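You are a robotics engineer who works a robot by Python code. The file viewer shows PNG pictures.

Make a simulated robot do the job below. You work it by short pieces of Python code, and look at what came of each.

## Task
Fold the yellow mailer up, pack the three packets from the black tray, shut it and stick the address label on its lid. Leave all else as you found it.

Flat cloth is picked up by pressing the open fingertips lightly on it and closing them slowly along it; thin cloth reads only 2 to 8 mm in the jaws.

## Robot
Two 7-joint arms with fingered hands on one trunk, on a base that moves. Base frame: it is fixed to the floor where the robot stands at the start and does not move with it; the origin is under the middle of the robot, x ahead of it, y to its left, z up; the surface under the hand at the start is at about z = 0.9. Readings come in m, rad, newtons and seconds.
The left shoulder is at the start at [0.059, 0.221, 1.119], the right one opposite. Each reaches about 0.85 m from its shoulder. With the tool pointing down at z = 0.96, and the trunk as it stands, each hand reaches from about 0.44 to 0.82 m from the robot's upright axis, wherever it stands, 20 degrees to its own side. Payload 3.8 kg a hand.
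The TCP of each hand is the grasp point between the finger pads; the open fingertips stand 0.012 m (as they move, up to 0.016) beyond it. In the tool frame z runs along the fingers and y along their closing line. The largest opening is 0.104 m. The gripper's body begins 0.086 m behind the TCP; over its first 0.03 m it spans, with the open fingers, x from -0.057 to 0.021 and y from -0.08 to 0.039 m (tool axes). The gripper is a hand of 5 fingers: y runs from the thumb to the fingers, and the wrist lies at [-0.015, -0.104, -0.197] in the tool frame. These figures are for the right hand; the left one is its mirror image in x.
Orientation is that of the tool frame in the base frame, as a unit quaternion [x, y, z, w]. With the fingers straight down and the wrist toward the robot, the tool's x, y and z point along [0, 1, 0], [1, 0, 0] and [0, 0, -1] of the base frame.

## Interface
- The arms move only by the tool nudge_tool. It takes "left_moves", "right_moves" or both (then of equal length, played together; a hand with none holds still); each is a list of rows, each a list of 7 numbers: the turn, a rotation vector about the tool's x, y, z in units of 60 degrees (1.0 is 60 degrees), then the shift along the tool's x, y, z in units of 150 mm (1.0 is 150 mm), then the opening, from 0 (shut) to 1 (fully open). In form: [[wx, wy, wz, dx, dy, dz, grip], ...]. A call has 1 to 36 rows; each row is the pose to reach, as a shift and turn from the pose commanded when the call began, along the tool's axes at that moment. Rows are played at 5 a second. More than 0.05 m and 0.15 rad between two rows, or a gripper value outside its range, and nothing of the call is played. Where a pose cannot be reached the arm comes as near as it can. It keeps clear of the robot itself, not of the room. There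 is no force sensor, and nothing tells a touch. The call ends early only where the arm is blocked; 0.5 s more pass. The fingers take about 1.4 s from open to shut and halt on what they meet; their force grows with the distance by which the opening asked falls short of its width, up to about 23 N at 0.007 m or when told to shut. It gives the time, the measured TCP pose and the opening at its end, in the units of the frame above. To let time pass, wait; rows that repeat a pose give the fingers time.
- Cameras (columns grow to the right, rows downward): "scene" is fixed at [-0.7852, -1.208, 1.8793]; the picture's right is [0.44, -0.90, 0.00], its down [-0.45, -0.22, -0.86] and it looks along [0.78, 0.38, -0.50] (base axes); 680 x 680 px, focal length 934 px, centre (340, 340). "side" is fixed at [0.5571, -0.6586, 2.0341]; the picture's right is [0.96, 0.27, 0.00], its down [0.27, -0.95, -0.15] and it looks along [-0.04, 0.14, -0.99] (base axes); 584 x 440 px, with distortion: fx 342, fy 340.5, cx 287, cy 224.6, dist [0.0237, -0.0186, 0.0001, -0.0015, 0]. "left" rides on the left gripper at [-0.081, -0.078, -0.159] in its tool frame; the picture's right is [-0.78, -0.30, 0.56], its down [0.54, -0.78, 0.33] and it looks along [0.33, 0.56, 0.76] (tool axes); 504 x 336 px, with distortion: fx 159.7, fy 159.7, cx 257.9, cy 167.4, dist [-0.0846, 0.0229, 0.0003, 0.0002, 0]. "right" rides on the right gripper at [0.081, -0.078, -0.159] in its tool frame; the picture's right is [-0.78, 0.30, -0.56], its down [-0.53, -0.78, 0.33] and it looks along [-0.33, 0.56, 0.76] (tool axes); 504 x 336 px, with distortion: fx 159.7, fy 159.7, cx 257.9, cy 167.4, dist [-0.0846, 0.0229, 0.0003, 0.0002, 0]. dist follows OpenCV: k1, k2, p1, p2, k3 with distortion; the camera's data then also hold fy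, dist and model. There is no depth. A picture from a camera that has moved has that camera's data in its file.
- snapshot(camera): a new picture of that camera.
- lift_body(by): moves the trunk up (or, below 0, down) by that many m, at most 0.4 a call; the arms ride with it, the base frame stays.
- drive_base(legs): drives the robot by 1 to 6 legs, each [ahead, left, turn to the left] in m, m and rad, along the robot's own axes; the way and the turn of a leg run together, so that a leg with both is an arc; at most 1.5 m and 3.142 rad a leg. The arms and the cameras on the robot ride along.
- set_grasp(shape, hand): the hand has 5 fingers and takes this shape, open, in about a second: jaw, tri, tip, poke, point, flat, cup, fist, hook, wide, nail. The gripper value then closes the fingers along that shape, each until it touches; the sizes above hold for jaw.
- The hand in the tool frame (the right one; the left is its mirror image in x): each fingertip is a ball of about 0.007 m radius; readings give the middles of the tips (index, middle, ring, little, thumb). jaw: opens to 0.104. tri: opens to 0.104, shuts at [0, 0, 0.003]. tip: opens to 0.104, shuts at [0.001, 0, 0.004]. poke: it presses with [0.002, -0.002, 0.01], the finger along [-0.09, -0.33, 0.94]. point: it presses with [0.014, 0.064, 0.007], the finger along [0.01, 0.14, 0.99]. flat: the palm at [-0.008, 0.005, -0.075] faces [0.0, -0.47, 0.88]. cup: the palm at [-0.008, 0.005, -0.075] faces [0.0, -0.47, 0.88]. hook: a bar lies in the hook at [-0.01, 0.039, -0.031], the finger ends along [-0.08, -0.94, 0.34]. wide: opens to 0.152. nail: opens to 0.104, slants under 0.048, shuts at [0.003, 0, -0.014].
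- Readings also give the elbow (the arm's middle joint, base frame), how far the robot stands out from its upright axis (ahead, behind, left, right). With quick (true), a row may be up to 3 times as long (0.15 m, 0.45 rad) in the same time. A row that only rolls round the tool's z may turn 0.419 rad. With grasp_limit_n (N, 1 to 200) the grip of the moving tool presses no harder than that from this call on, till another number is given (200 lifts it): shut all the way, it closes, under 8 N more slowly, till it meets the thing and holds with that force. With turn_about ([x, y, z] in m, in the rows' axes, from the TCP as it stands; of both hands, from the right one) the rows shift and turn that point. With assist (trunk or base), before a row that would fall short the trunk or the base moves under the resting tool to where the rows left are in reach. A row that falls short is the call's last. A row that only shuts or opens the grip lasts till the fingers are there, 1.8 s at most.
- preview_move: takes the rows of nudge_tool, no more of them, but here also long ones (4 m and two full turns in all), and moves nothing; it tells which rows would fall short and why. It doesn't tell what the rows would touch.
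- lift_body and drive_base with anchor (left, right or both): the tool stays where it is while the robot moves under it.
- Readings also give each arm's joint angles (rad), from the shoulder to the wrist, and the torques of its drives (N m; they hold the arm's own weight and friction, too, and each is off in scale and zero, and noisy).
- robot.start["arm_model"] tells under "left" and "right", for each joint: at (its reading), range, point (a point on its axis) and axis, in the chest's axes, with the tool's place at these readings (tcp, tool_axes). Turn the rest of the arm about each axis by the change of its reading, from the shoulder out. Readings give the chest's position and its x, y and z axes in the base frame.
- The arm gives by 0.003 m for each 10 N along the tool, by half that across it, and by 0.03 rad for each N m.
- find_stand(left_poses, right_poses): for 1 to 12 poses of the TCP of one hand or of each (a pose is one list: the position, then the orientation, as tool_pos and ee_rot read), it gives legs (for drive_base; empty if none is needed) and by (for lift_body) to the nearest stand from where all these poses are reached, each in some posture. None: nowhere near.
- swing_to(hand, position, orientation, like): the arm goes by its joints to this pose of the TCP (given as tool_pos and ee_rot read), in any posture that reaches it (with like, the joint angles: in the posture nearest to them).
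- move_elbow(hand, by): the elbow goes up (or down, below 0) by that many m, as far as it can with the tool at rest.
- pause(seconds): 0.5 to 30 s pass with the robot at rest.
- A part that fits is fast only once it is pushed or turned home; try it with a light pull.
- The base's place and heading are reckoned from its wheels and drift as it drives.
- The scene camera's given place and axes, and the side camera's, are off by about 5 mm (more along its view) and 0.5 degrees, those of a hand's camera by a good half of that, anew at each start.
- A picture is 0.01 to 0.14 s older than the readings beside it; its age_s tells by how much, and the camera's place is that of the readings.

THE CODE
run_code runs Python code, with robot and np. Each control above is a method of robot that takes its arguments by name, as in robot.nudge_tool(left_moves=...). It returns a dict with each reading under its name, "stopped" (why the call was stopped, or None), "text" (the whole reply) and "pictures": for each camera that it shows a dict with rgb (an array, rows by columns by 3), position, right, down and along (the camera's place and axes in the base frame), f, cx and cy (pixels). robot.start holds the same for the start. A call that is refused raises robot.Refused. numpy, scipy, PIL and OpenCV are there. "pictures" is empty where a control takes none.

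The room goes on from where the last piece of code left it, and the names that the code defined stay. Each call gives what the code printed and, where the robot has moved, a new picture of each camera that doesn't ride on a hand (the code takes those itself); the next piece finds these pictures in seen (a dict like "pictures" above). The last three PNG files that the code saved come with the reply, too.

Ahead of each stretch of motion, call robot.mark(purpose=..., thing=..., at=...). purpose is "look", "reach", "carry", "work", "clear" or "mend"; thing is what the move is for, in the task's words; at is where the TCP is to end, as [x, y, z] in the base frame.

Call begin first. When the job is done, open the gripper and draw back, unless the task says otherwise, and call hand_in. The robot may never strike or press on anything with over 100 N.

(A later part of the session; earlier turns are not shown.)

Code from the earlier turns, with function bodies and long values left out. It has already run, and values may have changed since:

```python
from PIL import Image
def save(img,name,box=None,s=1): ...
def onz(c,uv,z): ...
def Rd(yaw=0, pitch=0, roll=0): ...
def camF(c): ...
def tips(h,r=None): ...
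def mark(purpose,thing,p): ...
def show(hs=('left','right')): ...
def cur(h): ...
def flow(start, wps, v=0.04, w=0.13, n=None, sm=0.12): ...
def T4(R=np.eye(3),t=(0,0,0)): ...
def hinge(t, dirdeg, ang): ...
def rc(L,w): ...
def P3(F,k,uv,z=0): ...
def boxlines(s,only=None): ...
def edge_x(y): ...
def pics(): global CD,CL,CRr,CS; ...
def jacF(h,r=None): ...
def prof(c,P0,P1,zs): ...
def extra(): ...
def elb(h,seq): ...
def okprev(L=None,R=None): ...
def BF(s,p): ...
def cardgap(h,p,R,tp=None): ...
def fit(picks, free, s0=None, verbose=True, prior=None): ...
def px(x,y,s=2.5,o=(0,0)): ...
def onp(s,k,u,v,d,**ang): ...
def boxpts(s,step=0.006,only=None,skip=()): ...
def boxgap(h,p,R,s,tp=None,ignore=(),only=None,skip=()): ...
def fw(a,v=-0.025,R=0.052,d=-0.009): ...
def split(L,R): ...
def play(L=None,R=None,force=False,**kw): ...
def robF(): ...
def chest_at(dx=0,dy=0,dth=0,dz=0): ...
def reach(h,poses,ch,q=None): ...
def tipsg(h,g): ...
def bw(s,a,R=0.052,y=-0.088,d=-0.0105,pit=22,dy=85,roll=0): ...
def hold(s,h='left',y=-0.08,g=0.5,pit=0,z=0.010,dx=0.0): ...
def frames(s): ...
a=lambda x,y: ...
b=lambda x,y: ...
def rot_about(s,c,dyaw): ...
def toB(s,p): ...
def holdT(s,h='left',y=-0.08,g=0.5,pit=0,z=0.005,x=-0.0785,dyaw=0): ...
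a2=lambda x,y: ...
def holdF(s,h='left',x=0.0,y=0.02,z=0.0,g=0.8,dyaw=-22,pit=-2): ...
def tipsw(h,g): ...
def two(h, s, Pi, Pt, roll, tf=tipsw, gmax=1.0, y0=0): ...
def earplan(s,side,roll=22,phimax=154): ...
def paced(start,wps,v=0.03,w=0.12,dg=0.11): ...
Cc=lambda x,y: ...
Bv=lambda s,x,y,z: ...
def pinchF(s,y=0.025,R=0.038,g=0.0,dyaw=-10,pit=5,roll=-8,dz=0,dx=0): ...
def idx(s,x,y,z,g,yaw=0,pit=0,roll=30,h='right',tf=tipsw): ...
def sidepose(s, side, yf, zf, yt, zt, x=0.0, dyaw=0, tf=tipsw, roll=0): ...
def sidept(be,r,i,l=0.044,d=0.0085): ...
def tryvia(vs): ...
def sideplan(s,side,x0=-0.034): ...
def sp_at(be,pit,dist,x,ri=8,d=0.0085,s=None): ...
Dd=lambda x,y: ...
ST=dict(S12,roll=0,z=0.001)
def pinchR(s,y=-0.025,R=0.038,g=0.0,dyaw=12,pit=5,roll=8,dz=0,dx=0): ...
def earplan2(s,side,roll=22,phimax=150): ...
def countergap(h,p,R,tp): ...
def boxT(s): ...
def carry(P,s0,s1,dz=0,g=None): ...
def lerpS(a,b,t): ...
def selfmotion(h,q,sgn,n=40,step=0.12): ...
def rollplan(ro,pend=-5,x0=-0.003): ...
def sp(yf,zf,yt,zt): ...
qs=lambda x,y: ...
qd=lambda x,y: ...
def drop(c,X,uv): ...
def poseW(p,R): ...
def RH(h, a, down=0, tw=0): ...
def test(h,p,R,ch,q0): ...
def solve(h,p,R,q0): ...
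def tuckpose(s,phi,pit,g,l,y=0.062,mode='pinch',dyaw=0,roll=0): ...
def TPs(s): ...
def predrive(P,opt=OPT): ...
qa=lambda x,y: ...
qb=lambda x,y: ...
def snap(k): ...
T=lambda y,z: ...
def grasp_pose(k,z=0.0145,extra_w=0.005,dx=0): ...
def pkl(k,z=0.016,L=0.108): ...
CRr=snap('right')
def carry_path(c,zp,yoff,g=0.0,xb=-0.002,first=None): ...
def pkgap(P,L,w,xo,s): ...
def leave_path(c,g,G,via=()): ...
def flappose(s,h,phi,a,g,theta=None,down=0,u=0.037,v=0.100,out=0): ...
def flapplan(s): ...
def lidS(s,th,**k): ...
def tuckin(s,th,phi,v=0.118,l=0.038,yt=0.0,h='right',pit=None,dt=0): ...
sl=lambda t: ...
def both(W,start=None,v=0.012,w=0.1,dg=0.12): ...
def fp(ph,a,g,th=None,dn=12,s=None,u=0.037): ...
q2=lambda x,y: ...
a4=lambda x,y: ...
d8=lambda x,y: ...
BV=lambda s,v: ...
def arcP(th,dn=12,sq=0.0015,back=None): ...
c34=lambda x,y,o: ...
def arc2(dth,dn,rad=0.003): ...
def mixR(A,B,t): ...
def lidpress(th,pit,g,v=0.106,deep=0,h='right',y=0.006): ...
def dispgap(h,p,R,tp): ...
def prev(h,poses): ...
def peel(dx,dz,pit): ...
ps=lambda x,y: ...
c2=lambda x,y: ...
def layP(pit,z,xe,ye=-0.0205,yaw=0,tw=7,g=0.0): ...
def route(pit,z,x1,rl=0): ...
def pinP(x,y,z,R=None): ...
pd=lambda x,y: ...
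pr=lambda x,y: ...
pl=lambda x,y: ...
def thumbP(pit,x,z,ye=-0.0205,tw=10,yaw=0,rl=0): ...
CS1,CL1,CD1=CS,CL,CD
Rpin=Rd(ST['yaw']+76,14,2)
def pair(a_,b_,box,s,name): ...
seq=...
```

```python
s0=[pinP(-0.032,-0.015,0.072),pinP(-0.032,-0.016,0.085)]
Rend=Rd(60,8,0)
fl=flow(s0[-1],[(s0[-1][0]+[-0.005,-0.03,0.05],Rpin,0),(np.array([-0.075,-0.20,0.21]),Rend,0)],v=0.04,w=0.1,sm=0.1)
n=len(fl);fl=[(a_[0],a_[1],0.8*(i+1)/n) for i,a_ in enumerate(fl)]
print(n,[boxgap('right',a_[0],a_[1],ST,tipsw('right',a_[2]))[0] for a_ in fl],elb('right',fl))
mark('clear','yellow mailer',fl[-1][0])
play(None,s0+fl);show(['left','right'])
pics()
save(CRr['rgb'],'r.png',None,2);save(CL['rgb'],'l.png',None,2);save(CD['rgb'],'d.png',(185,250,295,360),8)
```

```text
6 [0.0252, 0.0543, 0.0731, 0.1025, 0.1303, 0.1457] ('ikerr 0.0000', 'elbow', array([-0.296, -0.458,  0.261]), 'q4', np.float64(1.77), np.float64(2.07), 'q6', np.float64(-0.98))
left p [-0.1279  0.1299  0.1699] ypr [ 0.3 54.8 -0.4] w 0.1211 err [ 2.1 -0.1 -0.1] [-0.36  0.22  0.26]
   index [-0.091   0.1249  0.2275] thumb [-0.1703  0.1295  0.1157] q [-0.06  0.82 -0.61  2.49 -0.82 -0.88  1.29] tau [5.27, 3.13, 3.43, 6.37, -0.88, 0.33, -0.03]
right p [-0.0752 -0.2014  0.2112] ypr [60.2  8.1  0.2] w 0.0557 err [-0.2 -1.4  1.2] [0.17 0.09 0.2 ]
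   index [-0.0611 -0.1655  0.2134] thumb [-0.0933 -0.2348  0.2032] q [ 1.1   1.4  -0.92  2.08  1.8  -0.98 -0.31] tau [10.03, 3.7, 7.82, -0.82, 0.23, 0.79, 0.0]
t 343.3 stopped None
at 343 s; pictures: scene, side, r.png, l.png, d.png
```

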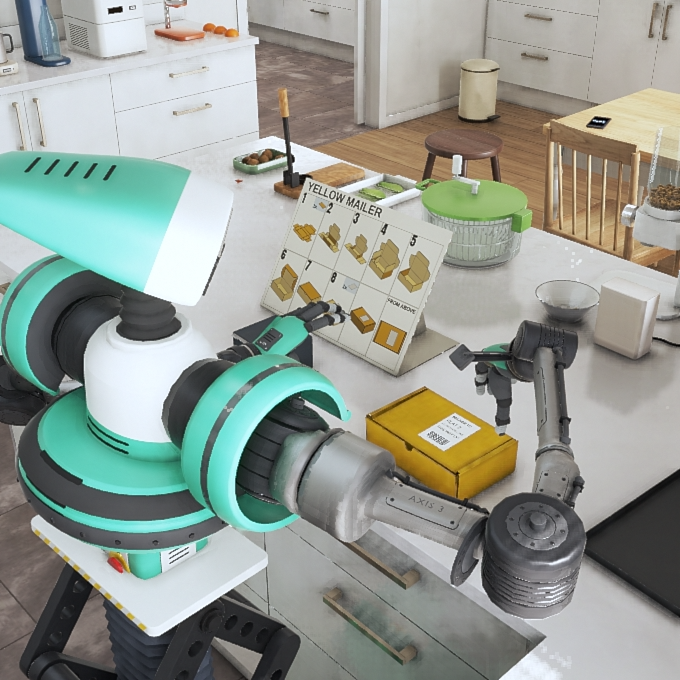

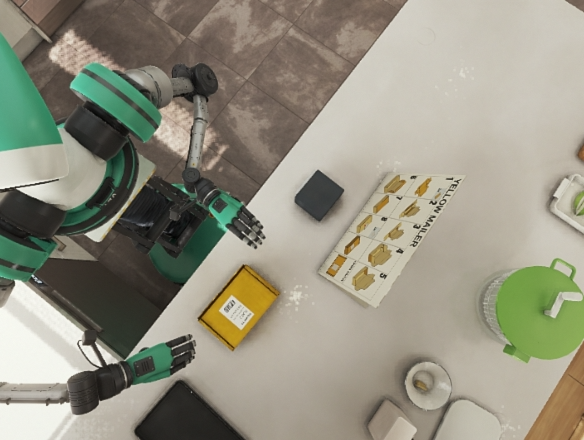

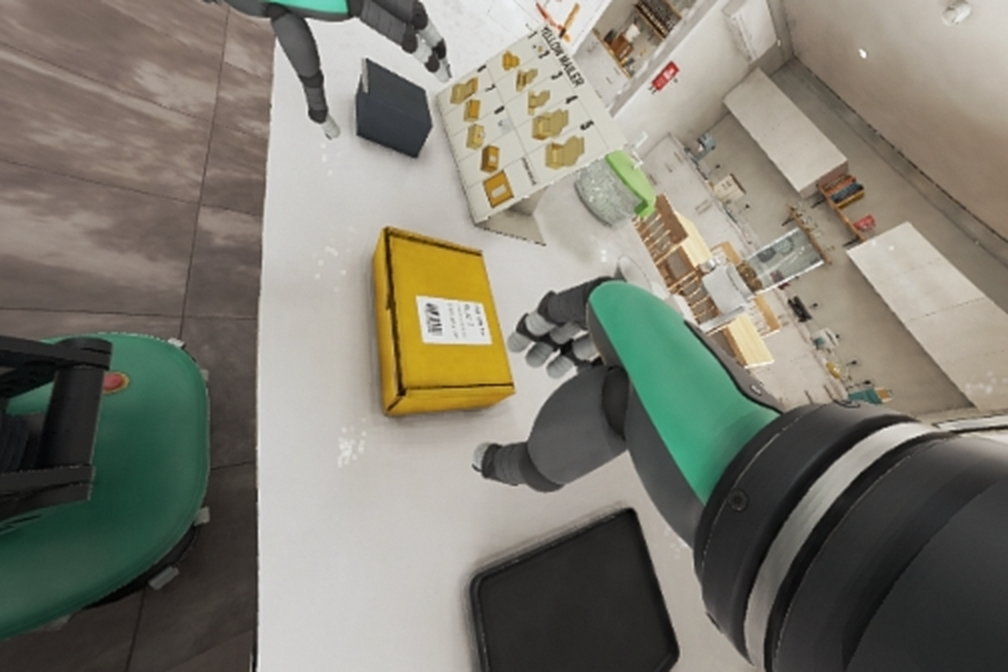

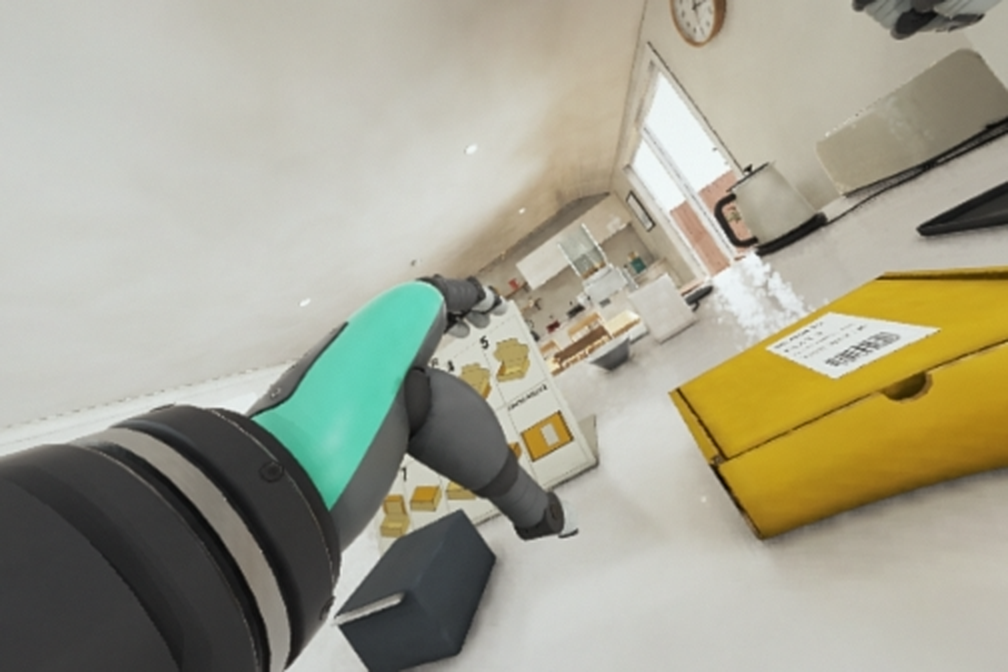

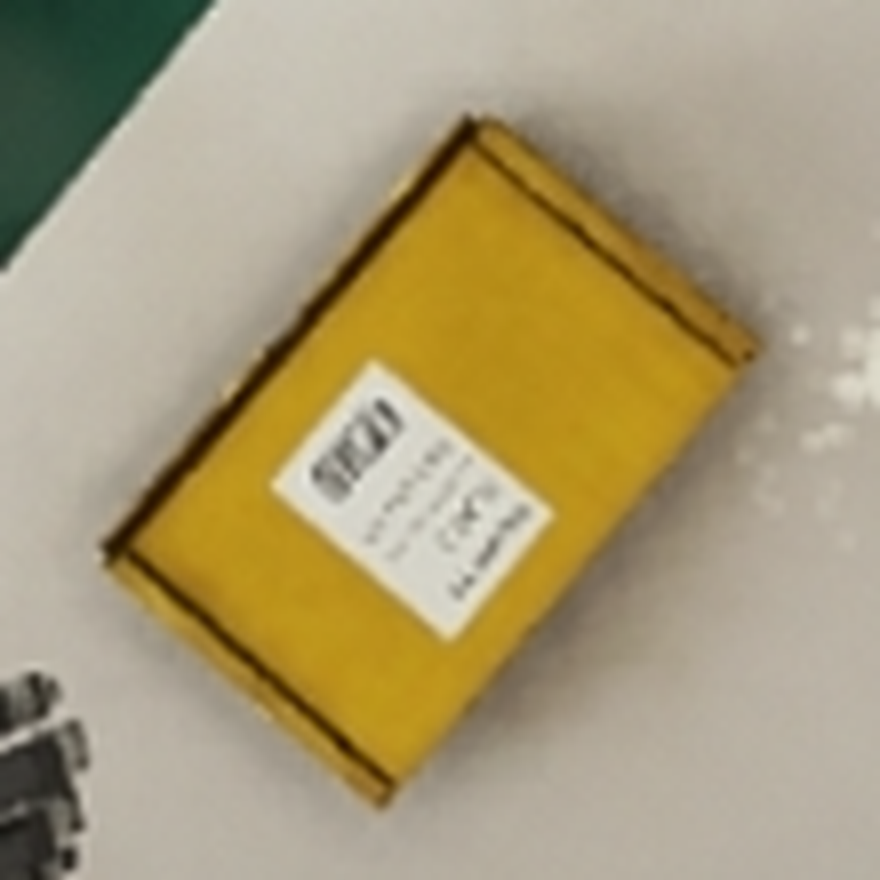

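```python
CS2,CL2=CS,CL
last=robot.pause(seconds=4);show(['left','right']);pics()
pair(CS2,CS,(360,380,525,505),4,'s.png')
sp=robot.start['pictures'];print(list(sp))
im=Image.new('RGB',(1168,440));im.paste(Image.fromarray(sp['side']['rgb']),(0,0));im.paste(Image.fromarray(CD['rgb']),(584,0));im.save('d.png')
im=Image.new('RGB',(1360,680));im.paste(Image.fromarray(sp['scene']['rgb']),(0,0));im.paste(Image.fromarray(CS['rgb']),(680,0));im.save('a.png')
cs=[toB(ST,onz(camF(CD),px(x,y,8,(185,250)),0.0635)).round(4) for x,y in((374,358),(270,484),(449,643),(555,513))];print(cs,np.mean(cs,0))
```

```text
left p [-0.1279  0.1298  0.1699] ypr [ 0.2 54.8 -0.3] w 0.1211 err [ 2.1 -0.2 -0.1] [-0.32  0.2   0.18]
   index [-0.0911  0.1247  0.2275] thumb [-0.1703  0.1294  0.1157] q [-0.06  0.82 -0.61  2.49 -0.82 -0.88  1.29] tau [4.79, 3.86, 3.64, 6.25, -0.83, 0.28, -0.04]
right p [-0.0754 -0.2018  0.2112] ypr [60.2  7.9  0.2] w 0.1172 err [-0.4 -1.8  1.2] [0.06 0.21 0.2 ]
   index [-0.0481 -0.1429  0.2197] thumb [-0.1094 -0.2606  0.2044] q [ 1.1   1.4  -0.92  2.08  1.8  -0.98 -0.32] tau [9.52, 3.88, 7.82, -0.39, 0.24, 0.92, 0.04]
t 348.2 stopped None
['scene', 'right', 'left', 'side']
[array([-0.0423,  0.0129,  0.0635]), array([-0.0419, -0.0473,  0.0635]), array([ 0.0482, -0.0485,  0.0635]), array([0.0481, 0.0127, 0.0635])] [ 0.003  -0.0175  0.0635]
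at 348 s; pictures: scene, side, s.png, d.png, a.png
```

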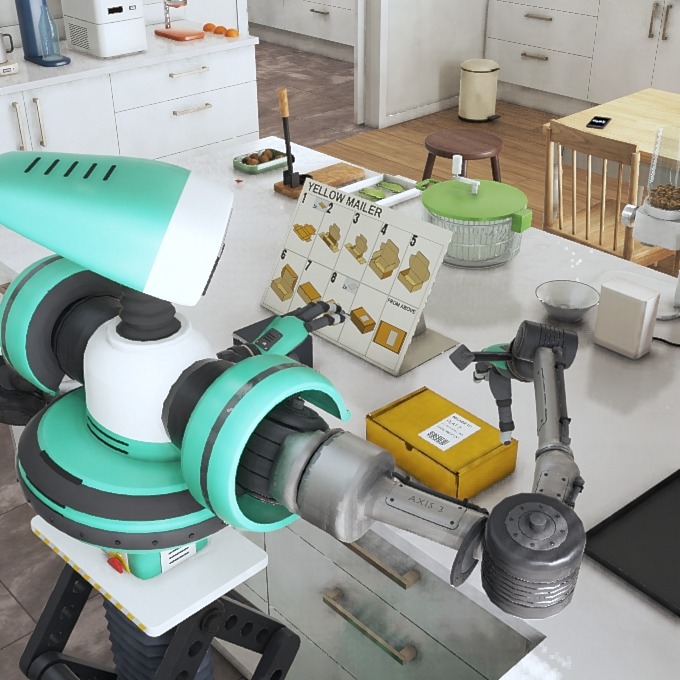

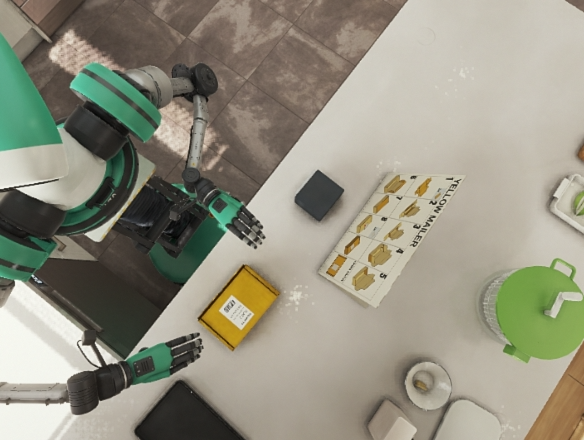

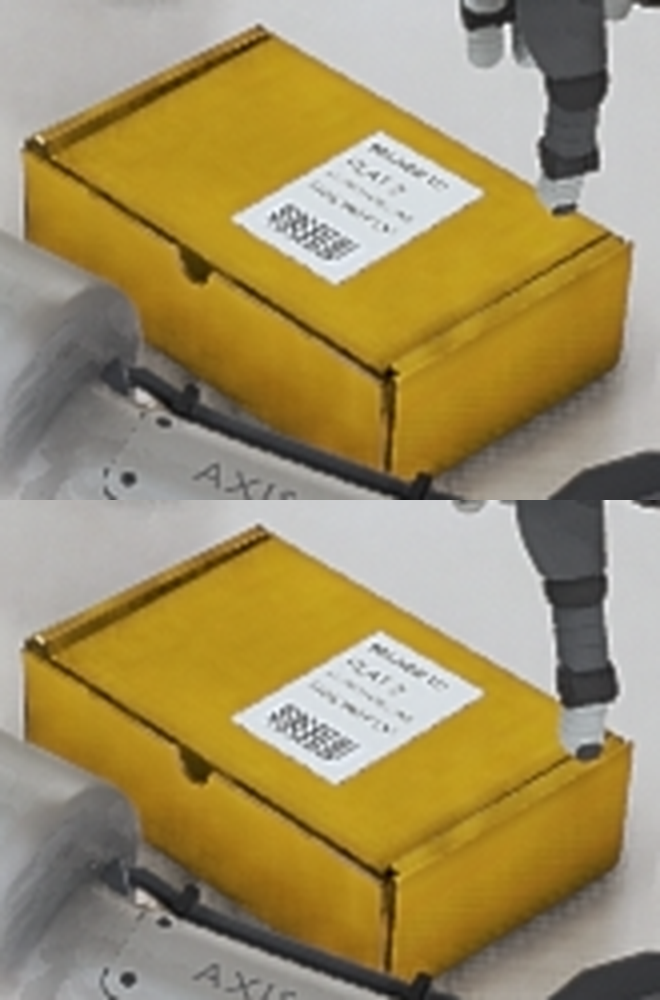

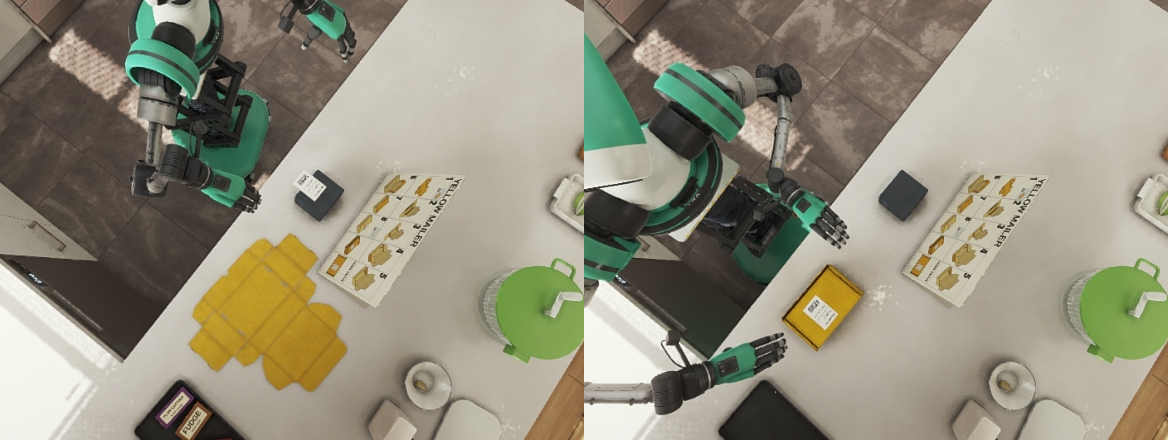

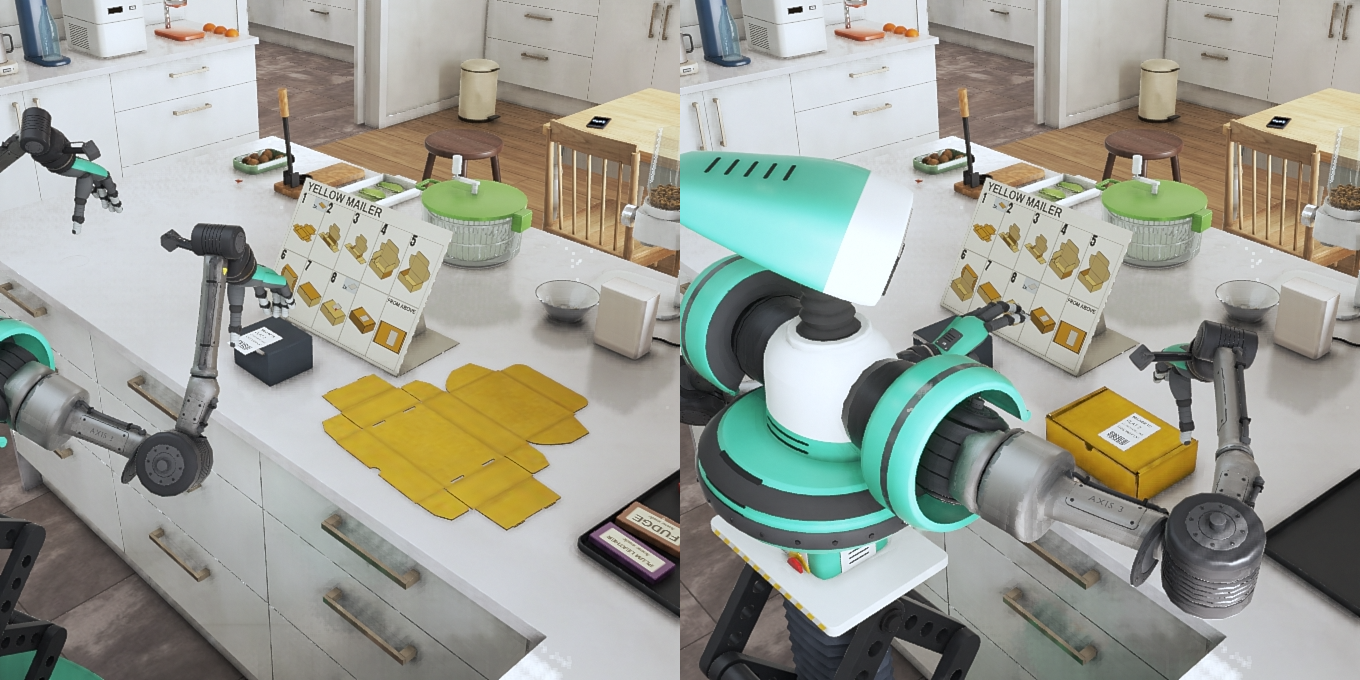

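Request:
hand_in()

```text
Handed in.
```

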